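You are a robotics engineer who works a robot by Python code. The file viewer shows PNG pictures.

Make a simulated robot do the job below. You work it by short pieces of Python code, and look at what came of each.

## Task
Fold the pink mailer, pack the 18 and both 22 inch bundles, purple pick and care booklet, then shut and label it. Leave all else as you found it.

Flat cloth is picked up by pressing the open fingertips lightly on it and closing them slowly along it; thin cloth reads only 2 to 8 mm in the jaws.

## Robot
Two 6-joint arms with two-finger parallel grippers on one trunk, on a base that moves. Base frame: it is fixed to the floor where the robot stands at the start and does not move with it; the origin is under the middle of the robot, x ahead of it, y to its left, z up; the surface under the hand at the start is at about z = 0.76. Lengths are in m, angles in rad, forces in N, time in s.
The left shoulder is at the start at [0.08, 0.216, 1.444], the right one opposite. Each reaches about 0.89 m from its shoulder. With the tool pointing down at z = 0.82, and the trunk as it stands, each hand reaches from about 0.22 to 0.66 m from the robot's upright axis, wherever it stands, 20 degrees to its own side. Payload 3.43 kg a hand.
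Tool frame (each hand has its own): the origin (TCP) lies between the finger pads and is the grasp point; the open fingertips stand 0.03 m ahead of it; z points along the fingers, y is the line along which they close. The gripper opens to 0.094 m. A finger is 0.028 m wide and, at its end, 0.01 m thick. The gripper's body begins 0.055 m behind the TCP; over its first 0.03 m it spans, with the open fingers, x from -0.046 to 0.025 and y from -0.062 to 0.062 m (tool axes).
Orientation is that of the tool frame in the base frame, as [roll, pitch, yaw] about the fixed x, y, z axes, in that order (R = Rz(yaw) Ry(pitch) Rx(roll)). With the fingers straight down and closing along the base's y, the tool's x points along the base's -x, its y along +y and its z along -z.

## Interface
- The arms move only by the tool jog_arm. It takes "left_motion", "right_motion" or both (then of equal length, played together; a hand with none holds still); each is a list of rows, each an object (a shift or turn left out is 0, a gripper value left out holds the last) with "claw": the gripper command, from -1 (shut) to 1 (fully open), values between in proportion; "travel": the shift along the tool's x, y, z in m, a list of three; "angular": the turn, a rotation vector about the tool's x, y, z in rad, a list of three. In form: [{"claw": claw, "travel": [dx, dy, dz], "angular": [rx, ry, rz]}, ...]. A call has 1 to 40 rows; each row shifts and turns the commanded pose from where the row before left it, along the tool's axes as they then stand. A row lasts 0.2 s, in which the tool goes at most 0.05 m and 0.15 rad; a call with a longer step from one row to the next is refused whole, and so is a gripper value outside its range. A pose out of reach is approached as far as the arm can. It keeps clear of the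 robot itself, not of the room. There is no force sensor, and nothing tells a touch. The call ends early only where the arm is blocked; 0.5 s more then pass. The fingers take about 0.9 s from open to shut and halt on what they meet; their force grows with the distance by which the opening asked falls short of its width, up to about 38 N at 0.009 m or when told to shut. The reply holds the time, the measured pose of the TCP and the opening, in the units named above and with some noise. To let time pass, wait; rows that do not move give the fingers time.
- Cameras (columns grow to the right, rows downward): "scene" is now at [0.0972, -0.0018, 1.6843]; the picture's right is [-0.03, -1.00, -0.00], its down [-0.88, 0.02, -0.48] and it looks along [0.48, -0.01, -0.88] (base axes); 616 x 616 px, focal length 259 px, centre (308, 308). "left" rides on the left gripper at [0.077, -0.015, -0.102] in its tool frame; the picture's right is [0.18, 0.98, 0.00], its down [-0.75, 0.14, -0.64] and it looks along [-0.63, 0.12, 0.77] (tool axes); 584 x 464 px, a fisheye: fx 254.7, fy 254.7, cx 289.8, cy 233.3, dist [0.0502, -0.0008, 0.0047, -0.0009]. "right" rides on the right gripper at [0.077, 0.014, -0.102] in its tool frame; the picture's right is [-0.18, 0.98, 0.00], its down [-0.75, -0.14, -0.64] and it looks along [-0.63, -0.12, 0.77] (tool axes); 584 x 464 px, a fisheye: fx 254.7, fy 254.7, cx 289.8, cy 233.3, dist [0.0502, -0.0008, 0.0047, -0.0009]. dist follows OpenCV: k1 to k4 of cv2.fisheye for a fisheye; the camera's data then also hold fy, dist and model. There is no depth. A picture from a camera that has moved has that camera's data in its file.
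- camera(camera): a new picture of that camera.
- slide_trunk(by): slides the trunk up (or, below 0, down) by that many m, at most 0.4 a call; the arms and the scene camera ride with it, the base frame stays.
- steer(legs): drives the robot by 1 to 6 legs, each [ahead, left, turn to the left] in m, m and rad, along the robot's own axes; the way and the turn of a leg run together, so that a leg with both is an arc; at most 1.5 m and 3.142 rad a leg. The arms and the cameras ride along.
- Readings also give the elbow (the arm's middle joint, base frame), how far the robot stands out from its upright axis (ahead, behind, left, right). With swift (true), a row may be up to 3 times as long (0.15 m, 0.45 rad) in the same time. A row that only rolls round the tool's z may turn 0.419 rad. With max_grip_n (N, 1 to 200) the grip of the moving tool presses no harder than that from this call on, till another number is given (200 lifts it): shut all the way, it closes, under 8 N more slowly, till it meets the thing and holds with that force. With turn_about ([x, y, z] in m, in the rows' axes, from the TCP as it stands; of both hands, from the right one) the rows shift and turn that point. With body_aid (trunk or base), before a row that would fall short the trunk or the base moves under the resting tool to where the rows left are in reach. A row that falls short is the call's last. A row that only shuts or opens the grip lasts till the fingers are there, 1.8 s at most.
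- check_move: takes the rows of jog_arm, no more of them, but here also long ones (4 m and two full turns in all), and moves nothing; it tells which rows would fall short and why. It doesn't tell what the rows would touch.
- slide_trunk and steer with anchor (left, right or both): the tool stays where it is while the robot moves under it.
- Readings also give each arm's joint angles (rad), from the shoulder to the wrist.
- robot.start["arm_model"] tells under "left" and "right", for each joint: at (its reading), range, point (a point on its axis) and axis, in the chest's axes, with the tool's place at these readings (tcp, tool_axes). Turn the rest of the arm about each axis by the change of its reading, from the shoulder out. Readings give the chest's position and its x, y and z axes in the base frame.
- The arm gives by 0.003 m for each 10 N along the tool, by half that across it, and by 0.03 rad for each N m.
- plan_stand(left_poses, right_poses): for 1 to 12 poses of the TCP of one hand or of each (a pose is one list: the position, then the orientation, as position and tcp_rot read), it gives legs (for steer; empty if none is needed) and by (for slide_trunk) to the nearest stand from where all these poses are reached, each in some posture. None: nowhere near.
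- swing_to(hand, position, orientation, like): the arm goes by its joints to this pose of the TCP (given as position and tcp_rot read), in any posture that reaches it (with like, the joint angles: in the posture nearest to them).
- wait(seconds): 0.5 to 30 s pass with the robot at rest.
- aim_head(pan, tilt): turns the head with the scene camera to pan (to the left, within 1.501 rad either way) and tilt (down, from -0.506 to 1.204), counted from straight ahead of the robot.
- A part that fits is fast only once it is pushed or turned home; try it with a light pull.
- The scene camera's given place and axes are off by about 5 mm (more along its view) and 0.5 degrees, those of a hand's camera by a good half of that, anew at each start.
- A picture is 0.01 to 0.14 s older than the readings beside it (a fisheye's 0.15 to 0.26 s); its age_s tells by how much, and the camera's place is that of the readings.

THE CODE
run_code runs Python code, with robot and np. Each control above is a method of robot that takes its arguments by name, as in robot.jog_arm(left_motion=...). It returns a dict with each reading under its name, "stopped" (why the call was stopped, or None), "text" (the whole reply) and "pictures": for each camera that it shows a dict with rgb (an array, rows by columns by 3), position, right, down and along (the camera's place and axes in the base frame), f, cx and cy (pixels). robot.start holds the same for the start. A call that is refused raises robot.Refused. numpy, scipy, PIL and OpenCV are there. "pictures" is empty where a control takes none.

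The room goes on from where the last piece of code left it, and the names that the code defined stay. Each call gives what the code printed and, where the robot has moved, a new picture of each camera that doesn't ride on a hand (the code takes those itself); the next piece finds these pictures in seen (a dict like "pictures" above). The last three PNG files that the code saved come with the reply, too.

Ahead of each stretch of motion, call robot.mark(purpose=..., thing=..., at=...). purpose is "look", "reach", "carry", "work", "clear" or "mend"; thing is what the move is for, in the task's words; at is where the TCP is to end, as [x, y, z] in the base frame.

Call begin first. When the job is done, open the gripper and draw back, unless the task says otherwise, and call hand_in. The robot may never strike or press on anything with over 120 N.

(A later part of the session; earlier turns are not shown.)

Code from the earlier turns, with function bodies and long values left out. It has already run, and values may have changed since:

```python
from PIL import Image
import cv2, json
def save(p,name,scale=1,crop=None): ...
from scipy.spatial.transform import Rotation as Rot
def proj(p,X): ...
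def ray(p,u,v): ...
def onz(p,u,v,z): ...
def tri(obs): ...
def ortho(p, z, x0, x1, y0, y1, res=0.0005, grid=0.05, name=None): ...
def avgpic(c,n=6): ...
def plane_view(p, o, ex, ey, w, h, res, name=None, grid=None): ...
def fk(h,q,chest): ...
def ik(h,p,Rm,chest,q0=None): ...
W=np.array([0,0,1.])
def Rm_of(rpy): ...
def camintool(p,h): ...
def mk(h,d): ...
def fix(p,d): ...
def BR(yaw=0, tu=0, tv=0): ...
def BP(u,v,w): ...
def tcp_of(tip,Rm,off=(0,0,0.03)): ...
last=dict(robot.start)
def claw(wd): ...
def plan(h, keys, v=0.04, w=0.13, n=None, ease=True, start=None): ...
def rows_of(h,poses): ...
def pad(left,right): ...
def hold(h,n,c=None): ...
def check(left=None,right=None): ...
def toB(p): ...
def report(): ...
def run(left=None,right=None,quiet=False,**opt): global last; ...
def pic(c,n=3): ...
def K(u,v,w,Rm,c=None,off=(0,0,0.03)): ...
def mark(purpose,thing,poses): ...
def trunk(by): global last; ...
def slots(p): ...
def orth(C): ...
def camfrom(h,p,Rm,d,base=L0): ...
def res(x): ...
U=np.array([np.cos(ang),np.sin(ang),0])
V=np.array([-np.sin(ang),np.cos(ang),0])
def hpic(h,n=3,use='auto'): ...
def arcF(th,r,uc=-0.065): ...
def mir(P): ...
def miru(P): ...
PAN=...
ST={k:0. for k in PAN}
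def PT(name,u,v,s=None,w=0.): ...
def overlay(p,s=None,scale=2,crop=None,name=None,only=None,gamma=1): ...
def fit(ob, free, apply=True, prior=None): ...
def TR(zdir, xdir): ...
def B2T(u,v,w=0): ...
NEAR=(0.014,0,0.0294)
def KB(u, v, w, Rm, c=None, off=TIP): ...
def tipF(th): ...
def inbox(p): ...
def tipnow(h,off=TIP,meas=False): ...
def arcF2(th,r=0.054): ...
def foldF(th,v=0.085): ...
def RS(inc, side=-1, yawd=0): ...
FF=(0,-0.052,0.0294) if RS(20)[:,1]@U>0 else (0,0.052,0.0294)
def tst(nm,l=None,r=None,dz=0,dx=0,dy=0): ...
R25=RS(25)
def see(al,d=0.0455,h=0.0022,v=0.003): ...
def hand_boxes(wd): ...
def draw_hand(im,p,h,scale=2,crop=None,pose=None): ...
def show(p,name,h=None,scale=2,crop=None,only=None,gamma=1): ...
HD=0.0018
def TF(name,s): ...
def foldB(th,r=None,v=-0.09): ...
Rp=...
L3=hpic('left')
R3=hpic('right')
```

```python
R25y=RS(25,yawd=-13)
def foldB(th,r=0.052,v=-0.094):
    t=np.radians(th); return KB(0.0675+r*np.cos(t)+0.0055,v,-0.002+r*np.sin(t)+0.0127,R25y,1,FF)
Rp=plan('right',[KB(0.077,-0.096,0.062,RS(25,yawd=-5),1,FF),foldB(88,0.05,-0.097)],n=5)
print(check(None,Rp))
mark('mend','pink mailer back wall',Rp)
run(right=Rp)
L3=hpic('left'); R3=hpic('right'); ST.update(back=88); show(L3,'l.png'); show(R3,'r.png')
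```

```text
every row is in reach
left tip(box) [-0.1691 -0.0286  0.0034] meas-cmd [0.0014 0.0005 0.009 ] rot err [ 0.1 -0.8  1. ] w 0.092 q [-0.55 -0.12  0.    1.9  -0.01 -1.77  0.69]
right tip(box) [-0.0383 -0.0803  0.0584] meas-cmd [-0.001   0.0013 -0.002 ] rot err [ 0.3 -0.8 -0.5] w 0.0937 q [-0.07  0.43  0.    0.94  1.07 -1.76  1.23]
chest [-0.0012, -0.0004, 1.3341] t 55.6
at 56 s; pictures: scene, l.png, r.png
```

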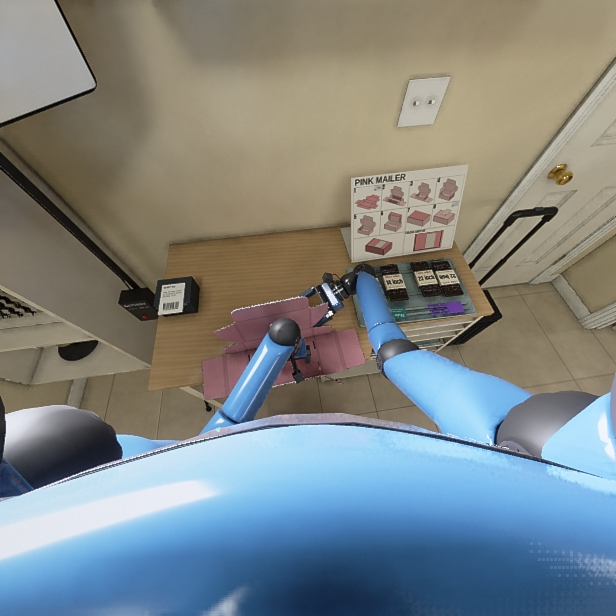

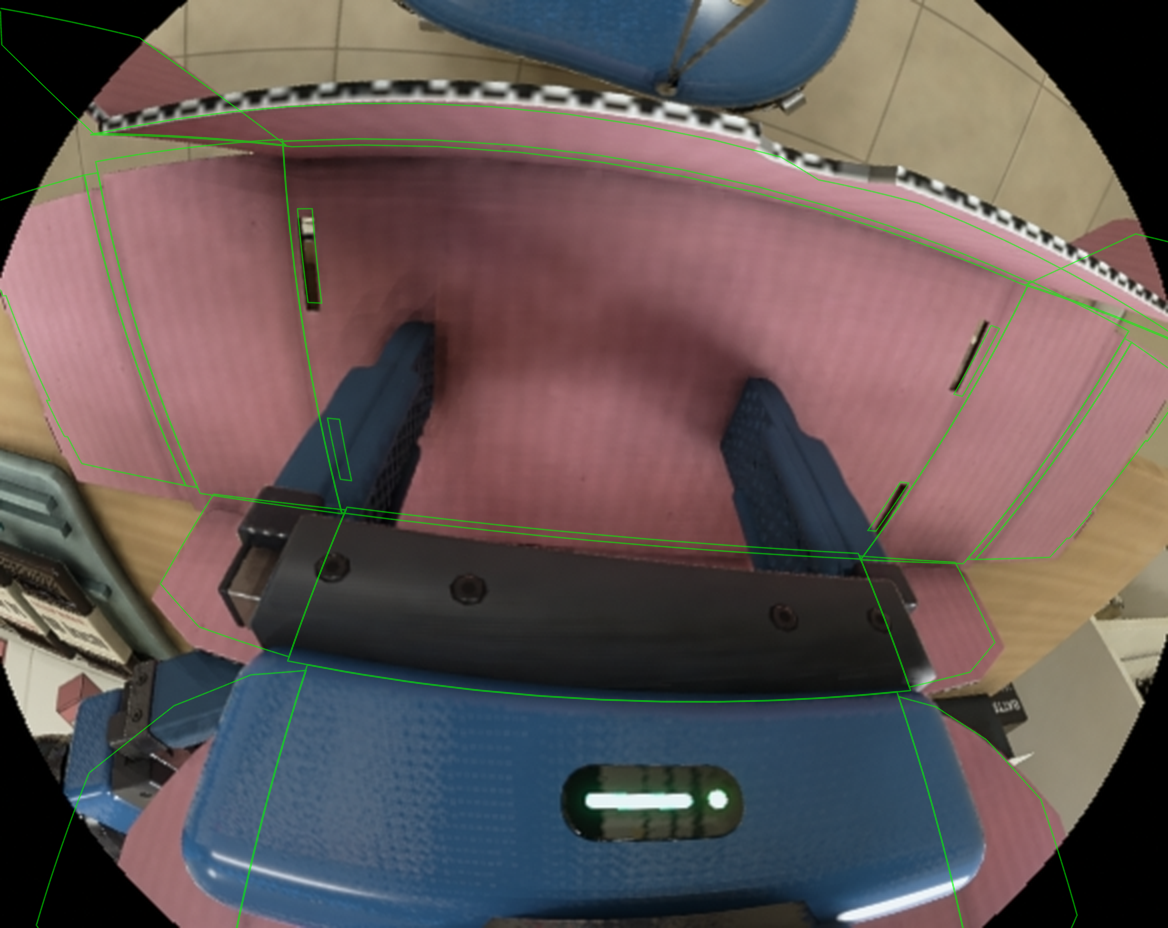

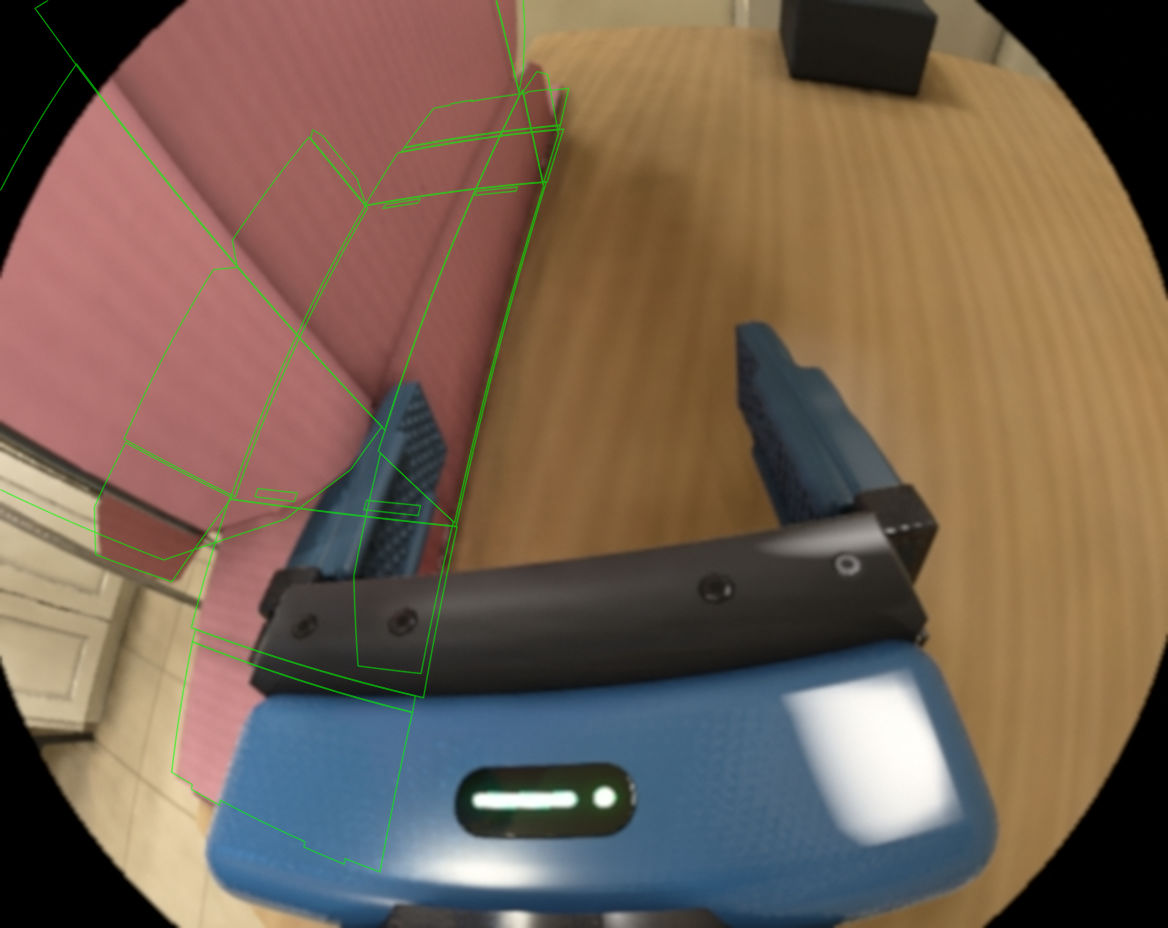

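```python
pinN=tipnow('left',NEAR).copy()
def pinL(lean): Rm=BR(tu=-lean); return (tcp_of(pinN,Rm,NEAR),Rm,1)
ths=[(92,0.048,0),(99,0.047,1),(106,0.047,6),(112,0.047,12),(118,0.047,18),(123,0.047,22),(125,0.047,24)]
Rp=[foldB(t,r) for t,r,l in ths]; Lp=[pinL(l) for t,r,l in ths]
print(check(Lp,Rp))
mark('work','pink mailer back wall',Rp)
run(Lp,Rp)
L3=hpic('left'); R3=hpic('right'); ST.update(back=125,lid=-10); show(L3,'l.png'); show(R3,'r.png','left')
```

```text
every row is in reach
left tip(box) [-0.1713 -0.0287  0.0067] meas-cmd [0.0006 0.0002 0.0065] rot err [-0.  -0.2  0.5] w 0.092 q [-0.8  -0.31  0.    2.01 -0.34 -1.44  0.93]
right tip(box) [-0.0614 -0.0824  0.0506] meas-cmd [ 0.005  -0.0018  0.0019] rot err [-0.2 -0.6  0.2] w 0.0928 q [-0.07  0.35  0.    1.04  1.06 -1.79  1.25]
chest [-0.0005, 0.0005, 1.3344] t 57.4
at 57 s; pictures: scene, l.png, r.png
```

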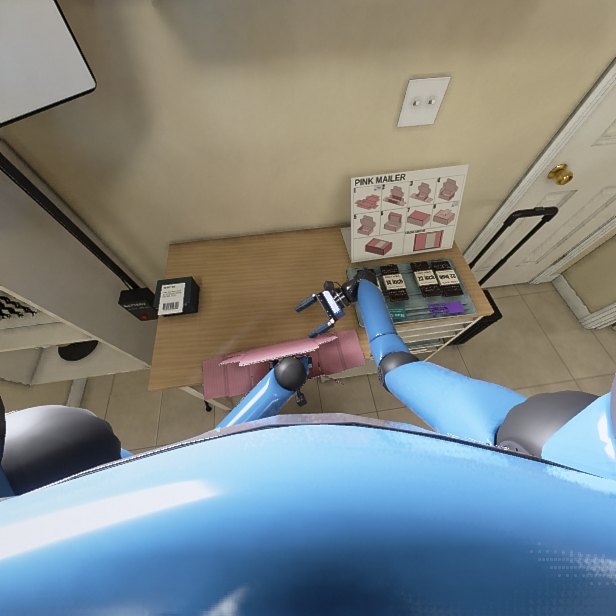

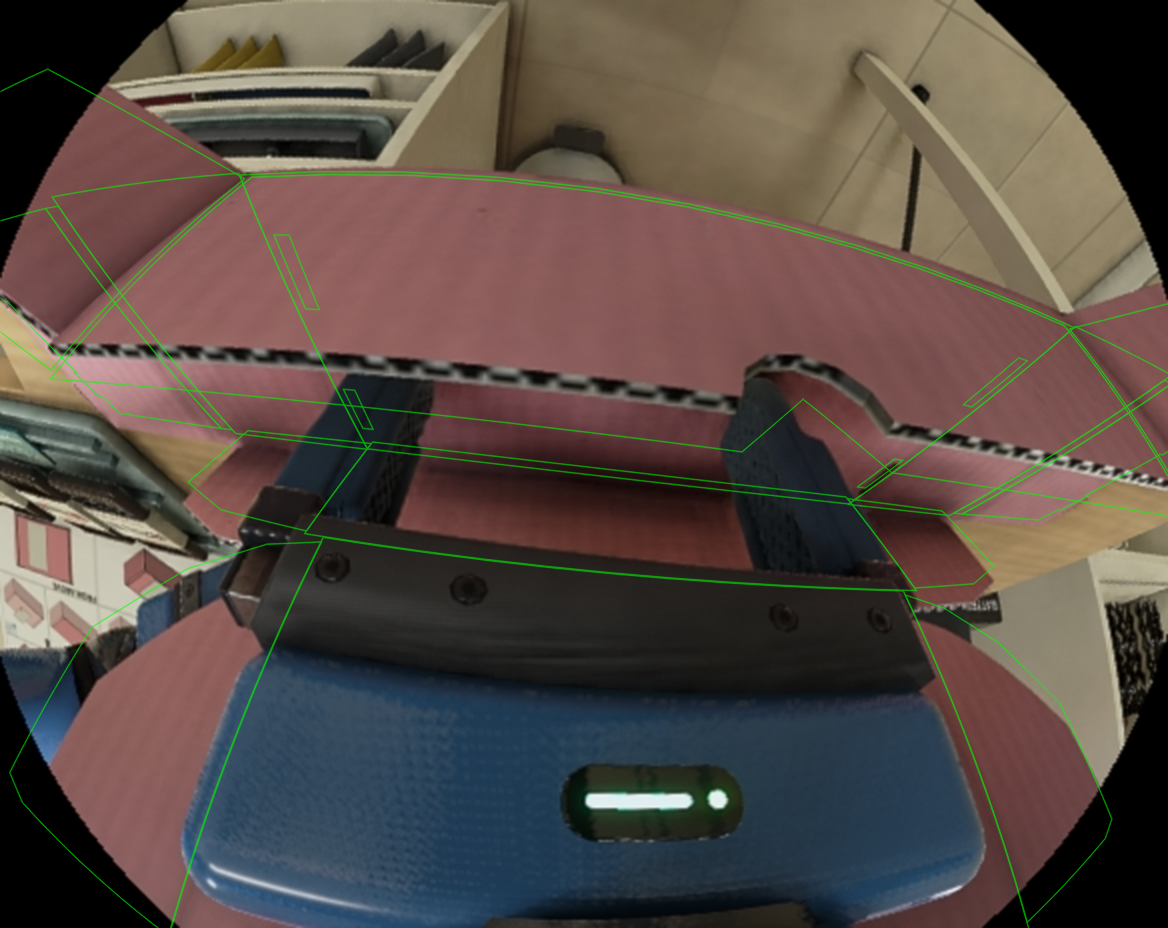

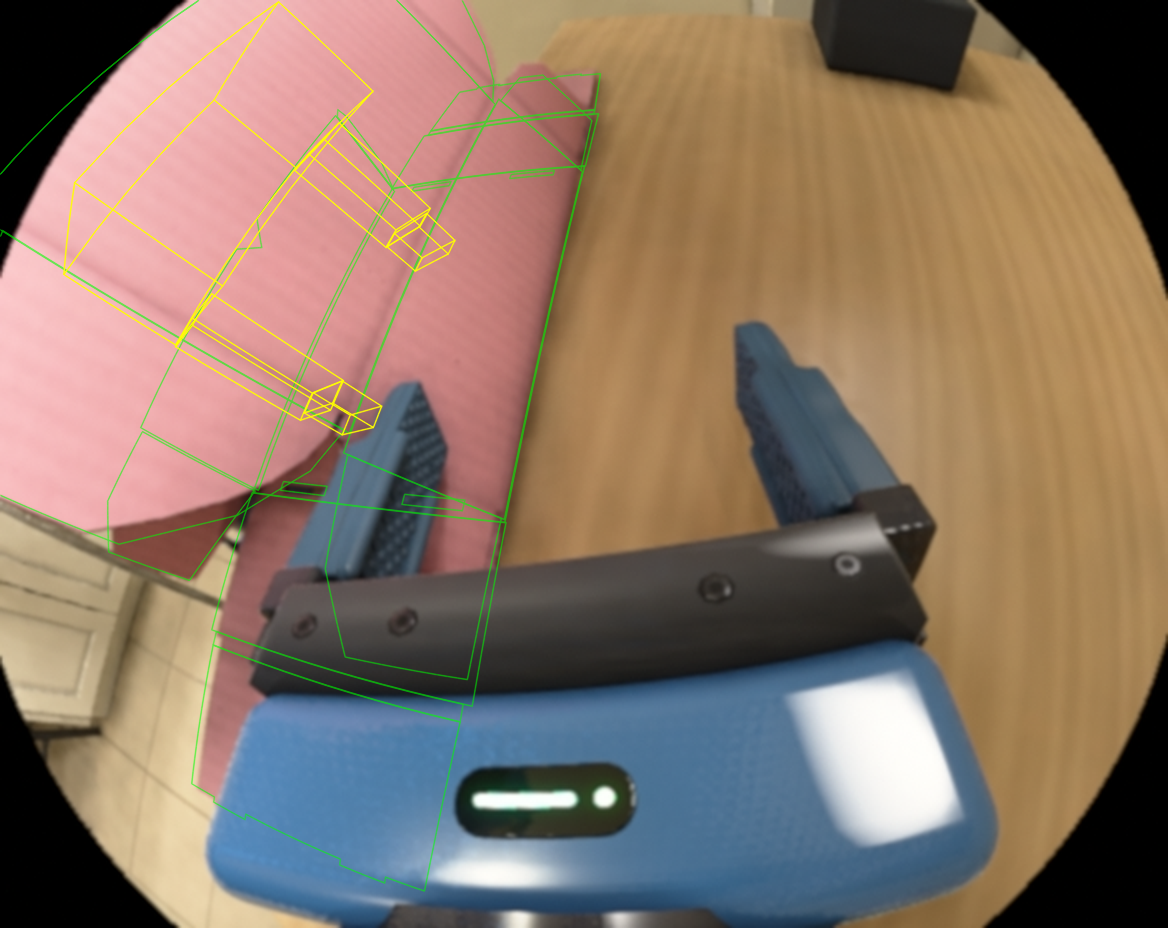

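```python
ths=[(129,0.048,27),(135,0.049,30),(141,0.05,32),(147,0.05,33),(151,0.05,33),(152,0.05,33)]
Rp=[foldB(t,r) for t,r,l in ths]; Lp=[pinL(l) for t,r,l in ths]
print(check(Lp,Rp))
run(Lp,Rp)
L3=hpic('left'); R3=hpic('right'); ST.update(back=146,lid=-35); show(L3,'l.png'); show(R3,'r.png')
```

```text
every row is in reach
left tip(box) [-0.1748 -0.0283  0.0088] meas-cmd [-0.0019  0.0008  0.0066] rot err [-0.  -0.1 -0.4] w 0.0921 q [-0.92 -0.37  0.    2.   -0.5  -1.35  1.07]
right tip(box) [-0.0745 -0.0839  0.0394] meas-cmd [ 0.009  -0.0023  0.0056] rot err [-0.  -0.7  0.2] w 0.0918 q [-0.07  0.32  0.    1.05  1.06 -1.78  1.22]
chest [-0.001, 0.0008, 1.3345] t 58.8
at 59 s; pictures: scene, l.png, r.png
```

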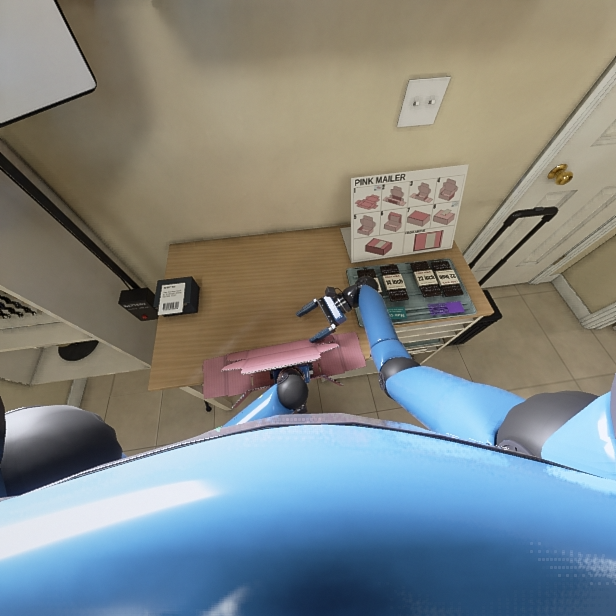

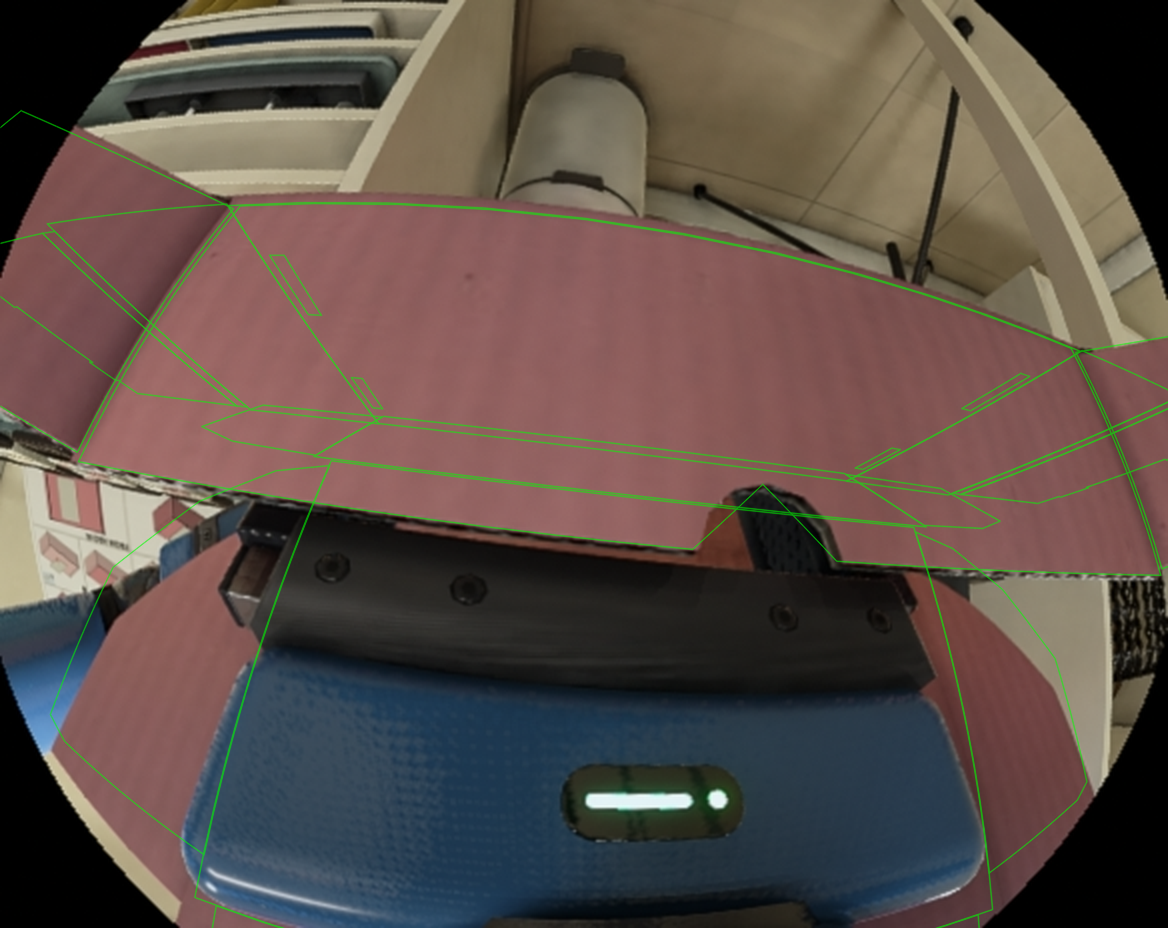

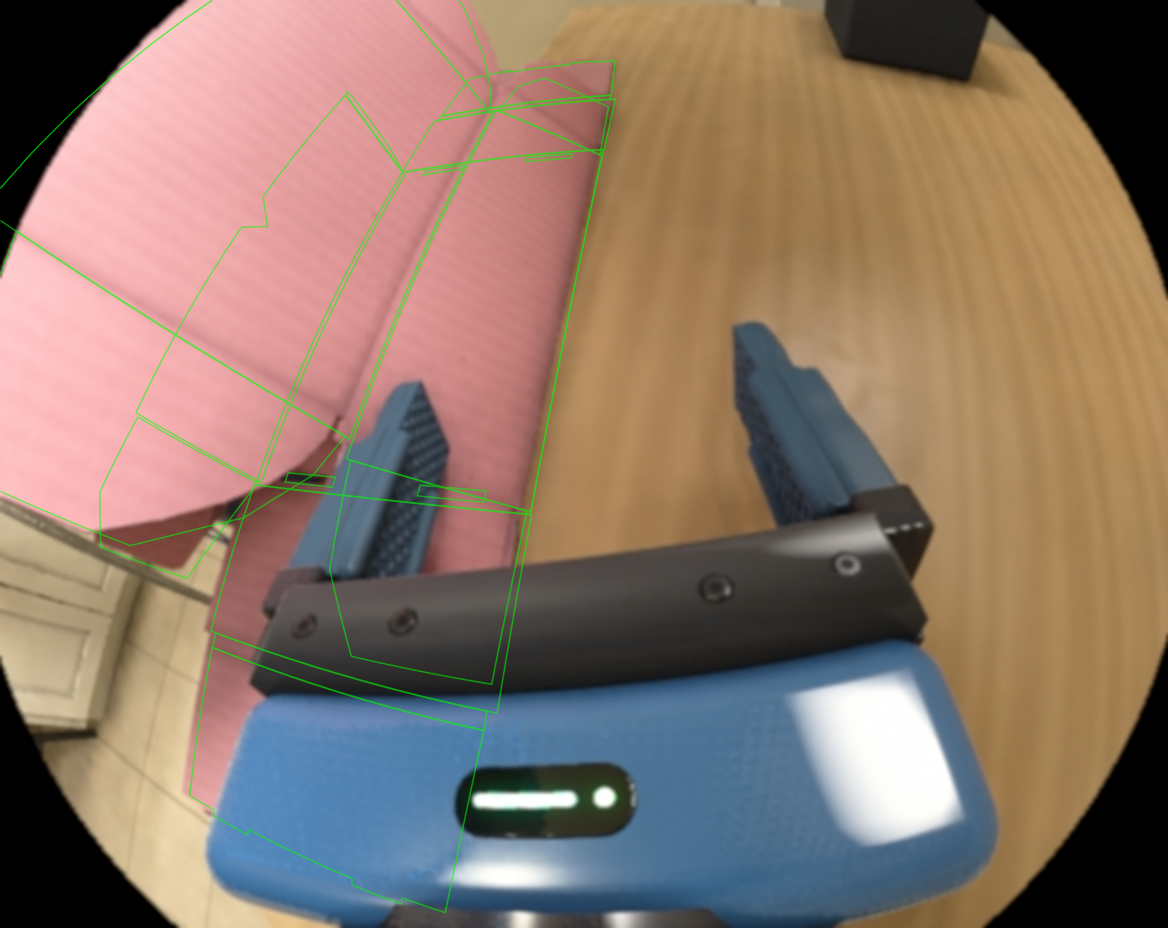

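```python
last=robot.wait(seconds=3); report()
R4=hpic('right')
a=R3['rgb'][100:300,60:300].mean(2).astype(np.float32); b=R4['rgb'][100:300,60:300].mean(2).astype(np.float32)
fl=cv2.calcOpticalFlowFarneback(a,b,None,0.5,3,21,3,7,1.5,0)
for nm,(x,y) in {'crease':(262,240),'notch':(170,212),'wing':(100,250)}.items(): print(nm,fl[y-100,x-60])
ST.update(back=140,lid=-28,wR=3)
fit([(R4,'lid',.135,-.103,169.5,208.5),(R4,'wR',.189,-.16,43,266),(R4,'base',.0675,-.112,257,258),(R4,'lid',.135,.103,248,50)],['back','lid','du','dv'],apply=False)
```

```text
left tip(box) [-0.175  -0.0283  0.0088] meas-cmd [-0.0021  0.0008  0.0066] rot err [-0.  -0.1 -0.5] w 0.0921 q [-0.92 -0.37  0.    2.   -0.5  -1.35  1.07]
right tip(box) [-0.0751 -0.0839  0.0392] meas-cmd [ 0.0086 -0.0021  0.0055] rot err [-0.2 -0.6  0.4] w 0.0918 q [-0.07  0.32  0.    1.04  1.06 -1.78  1.22]
chest [0.0, 0.0001, 1.334] t 61.8
crease [0.30099493 0.29723853]
notch [0.08233004 0.5012543 ]
wing [ 0.7639924  -0.12347247]
{'back': 128.9188, 'lid': -16.0097, 'du': -0.1765, 'dv': -0.0064} res [-0.3  1.8  4.   1.1 -2.8 -0.8 -0.6 -4.9]
at 62 s; pictures: scene
```

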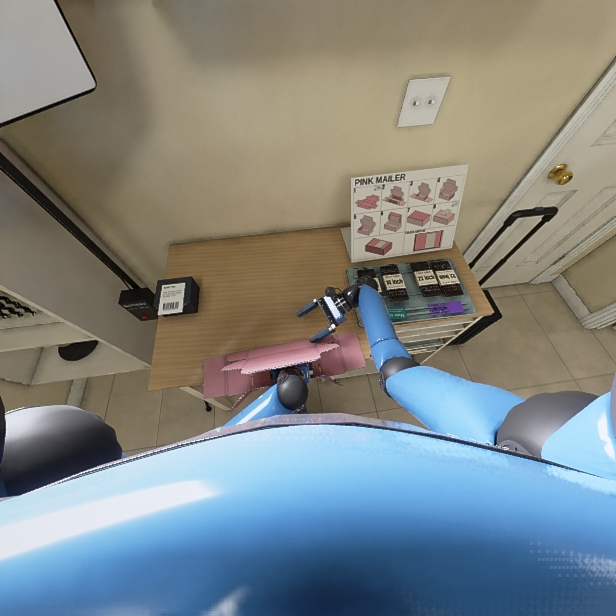

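```python
for l in (40,45,50): print(l,check([pinL(l)])[:200], np.round(ik('left',*pinL(l)[:2],np.array([0,0,1.334]))[0],2))
S3=pic('scene',6); L3=hpic('left')
ST.update(back=130,lid=-16,du=-0.174)
show(S3,'s.png','left',8,(190,290,380,425)); show(R4,'r.png',None,3,(0,0,330,400))
```

```text
40 every row is in reach [-1.02 -0.39  0.    1.95 -0.65 -1.29  1.24]
45 every row is in reach [-1.09 -0.4   0.    1.92 -0.76 -1.27  1.35]
50 left hand would fall short: row 1 (row 1: the arm would meet the robot's body; short by 0.003 m and 0.087 rad; no clear posture reaches the last pose from here; it does with the base -0.071 m ahead an [-1.15 -0.41  0.    1.88 -0.87 -1.28  1.46]
at 62 s; pictures: scene, s.png, r.png
```

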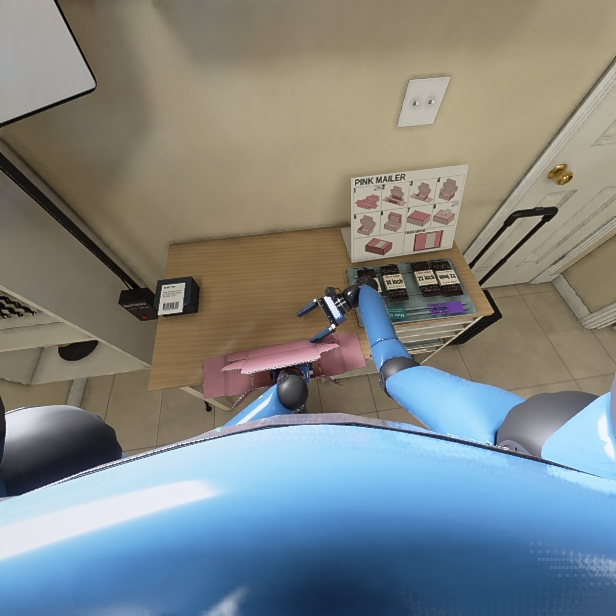

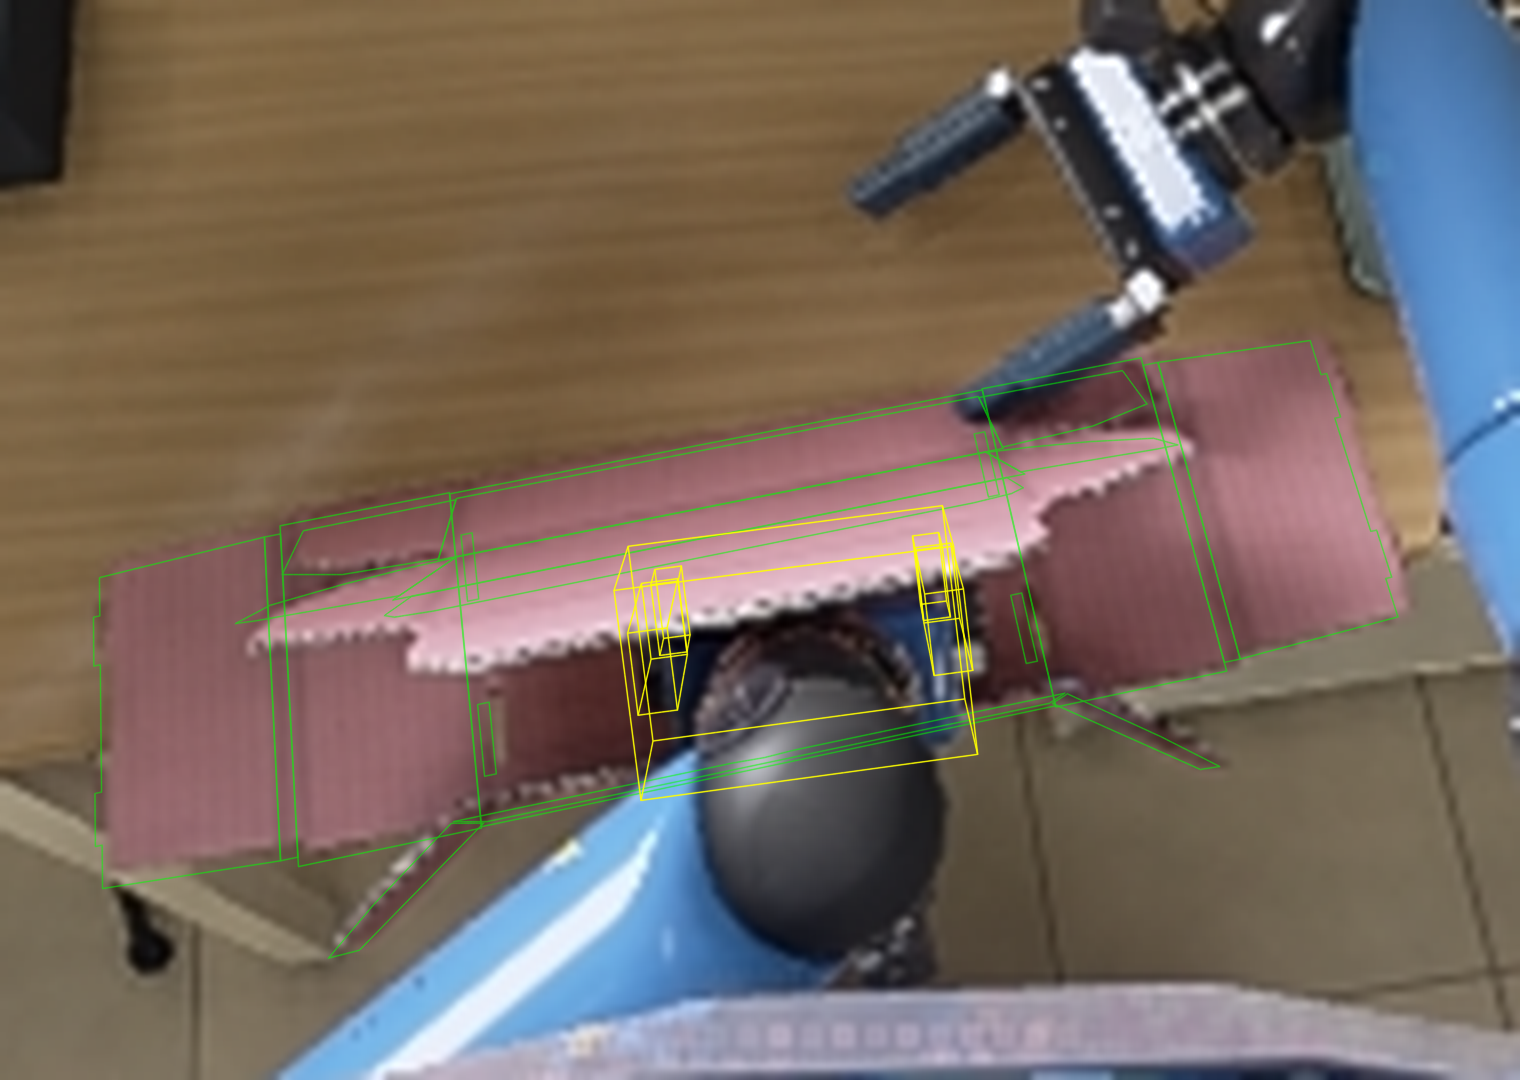

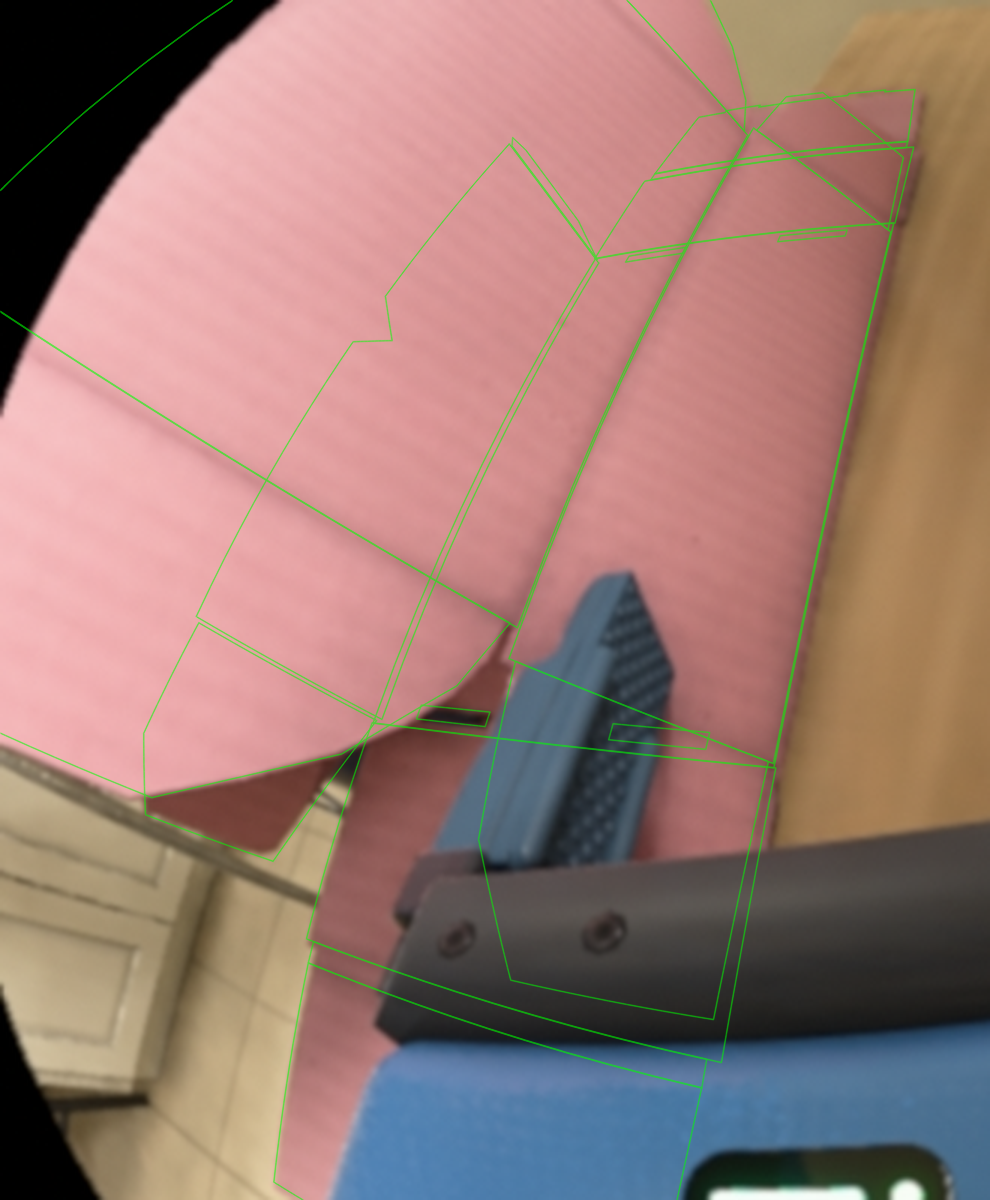

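```python
ST.update(du=-0.168,dv=-0.005)
ths=[(152,0.05,36),(153,0.05,40),(156,0.05,43),(159,0.05,44.5),(160,0.05,44.5)]
Rp=[foldB(t,r) for t,r,l in ths]; Lp=[pinL(l) for t,r,l in ths]
print(check(Lp,Rp))
run(Lp,Rp)
R4=hpic('right'); S3=pic('scene',6)
ST.update(back=147,lid=-16,du=-0.172)
show(S3,'s.png',None,6,(190,290,380,425)); show(R4,'r.png',None,3,(0,0,330,400))
```

```text
every row is in reach
left tip(box) [-0.1753 -0.0296  0.0111] meas-cmd [-0.0009 -0.0005  0.0065] rot err [ 0.  -0.6 -0.2] w 0.0922 q [-1.09 -0.4   0.    1.94 -0.76 -1.29  1.33]
right tip(box) [-0.0779 -0.0843  0.0351] meas-cmd [ 0.0086 -0.0025  0.0076] rot err [-0. -0.  0.] w 0.0919 q [-0.06  0.32  0.    1.03  1.06 -1.78  1.22]
chest [-0.0011, 0.0006, 1.3345] t 63.1
at 63 s; pictures: scene, s.png, r.png
```

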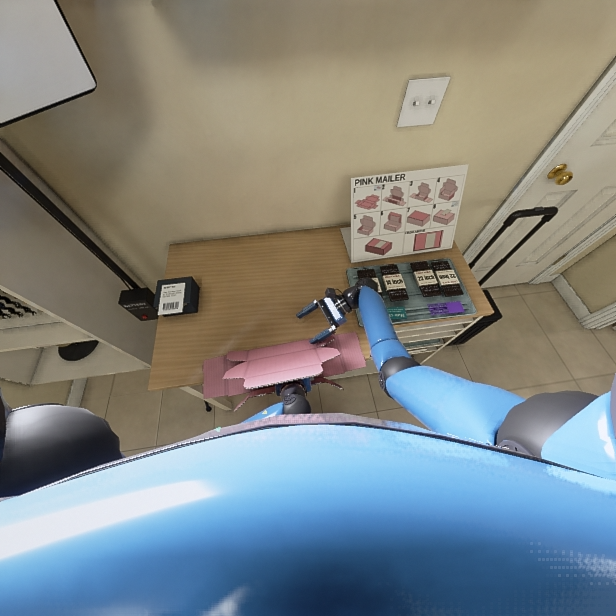

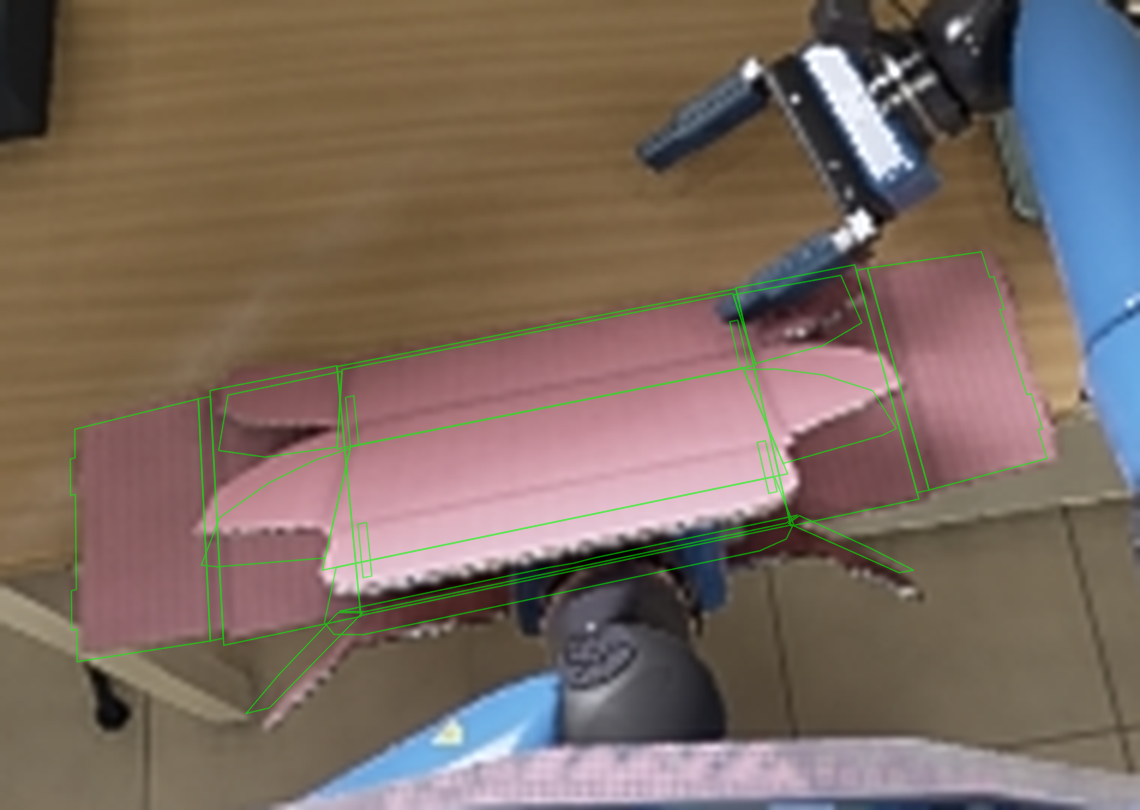

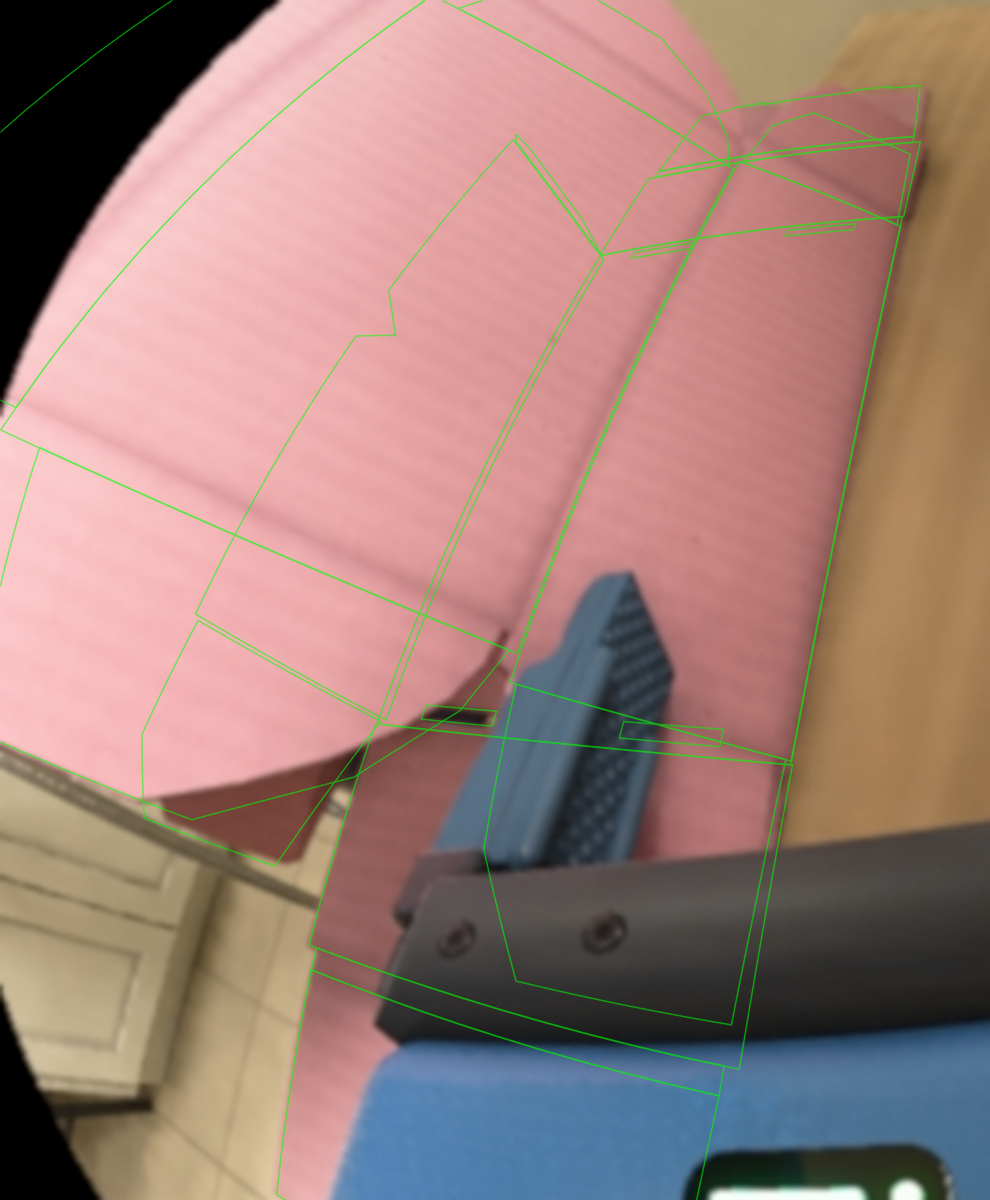

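```python
ST.update(du=-0.168,dv=-0.005)
ths=[(152,0.05,43),(140,0.049,37),(127,0.048,29),(114,0.048,21),(101,0.048,13),(88,0.048,6),(75,0.046,1),(62,0.045,0),(52,0.045,0),(48,0.045,0)]
Rp=[foldB(t,r) for t,r,l in ths]; Lp=[pinL(l) for t,r,l in ths]
print(check(Lp,Rp))
mark('clear','pink mailer back wall',Rp)
run(Lp,Rp)
R4=hpic('right'); L4=hpic('left'); S3=pic('scene',6)
ST.update(back=67,lid=-16,du=-0.170,front=70)
show(S3,'s.png',None,6,(190,260,380,425)); show(R4,'r.png'); show(L4,'l.png')
```

```text
every row is in reach
left tip(box) [-0.1705 -0.0302  0.0026] meas-cmd [ 0.0006 -0.0012  0.0082] rot err [-0.1  0.3  0.1] w 0.0922 q [-0.55 -0.11  0.    1.89  0.   -1.78  0.67]
right tip(box) [-0.0099 -0.0773  0.043 ] meas-cmd [-0.0004 -0.0003 -0.0009] rot err [-0.1 -0.   0.1] w 0.0943 q [-0.09  0.62  0.    0.54  1.04 -1.67  1.07]
chest [-0.0029, 0.0005, 1.3343] t 66.5
at 67 s; pictures: scene, s.png, r.png, l.png
```

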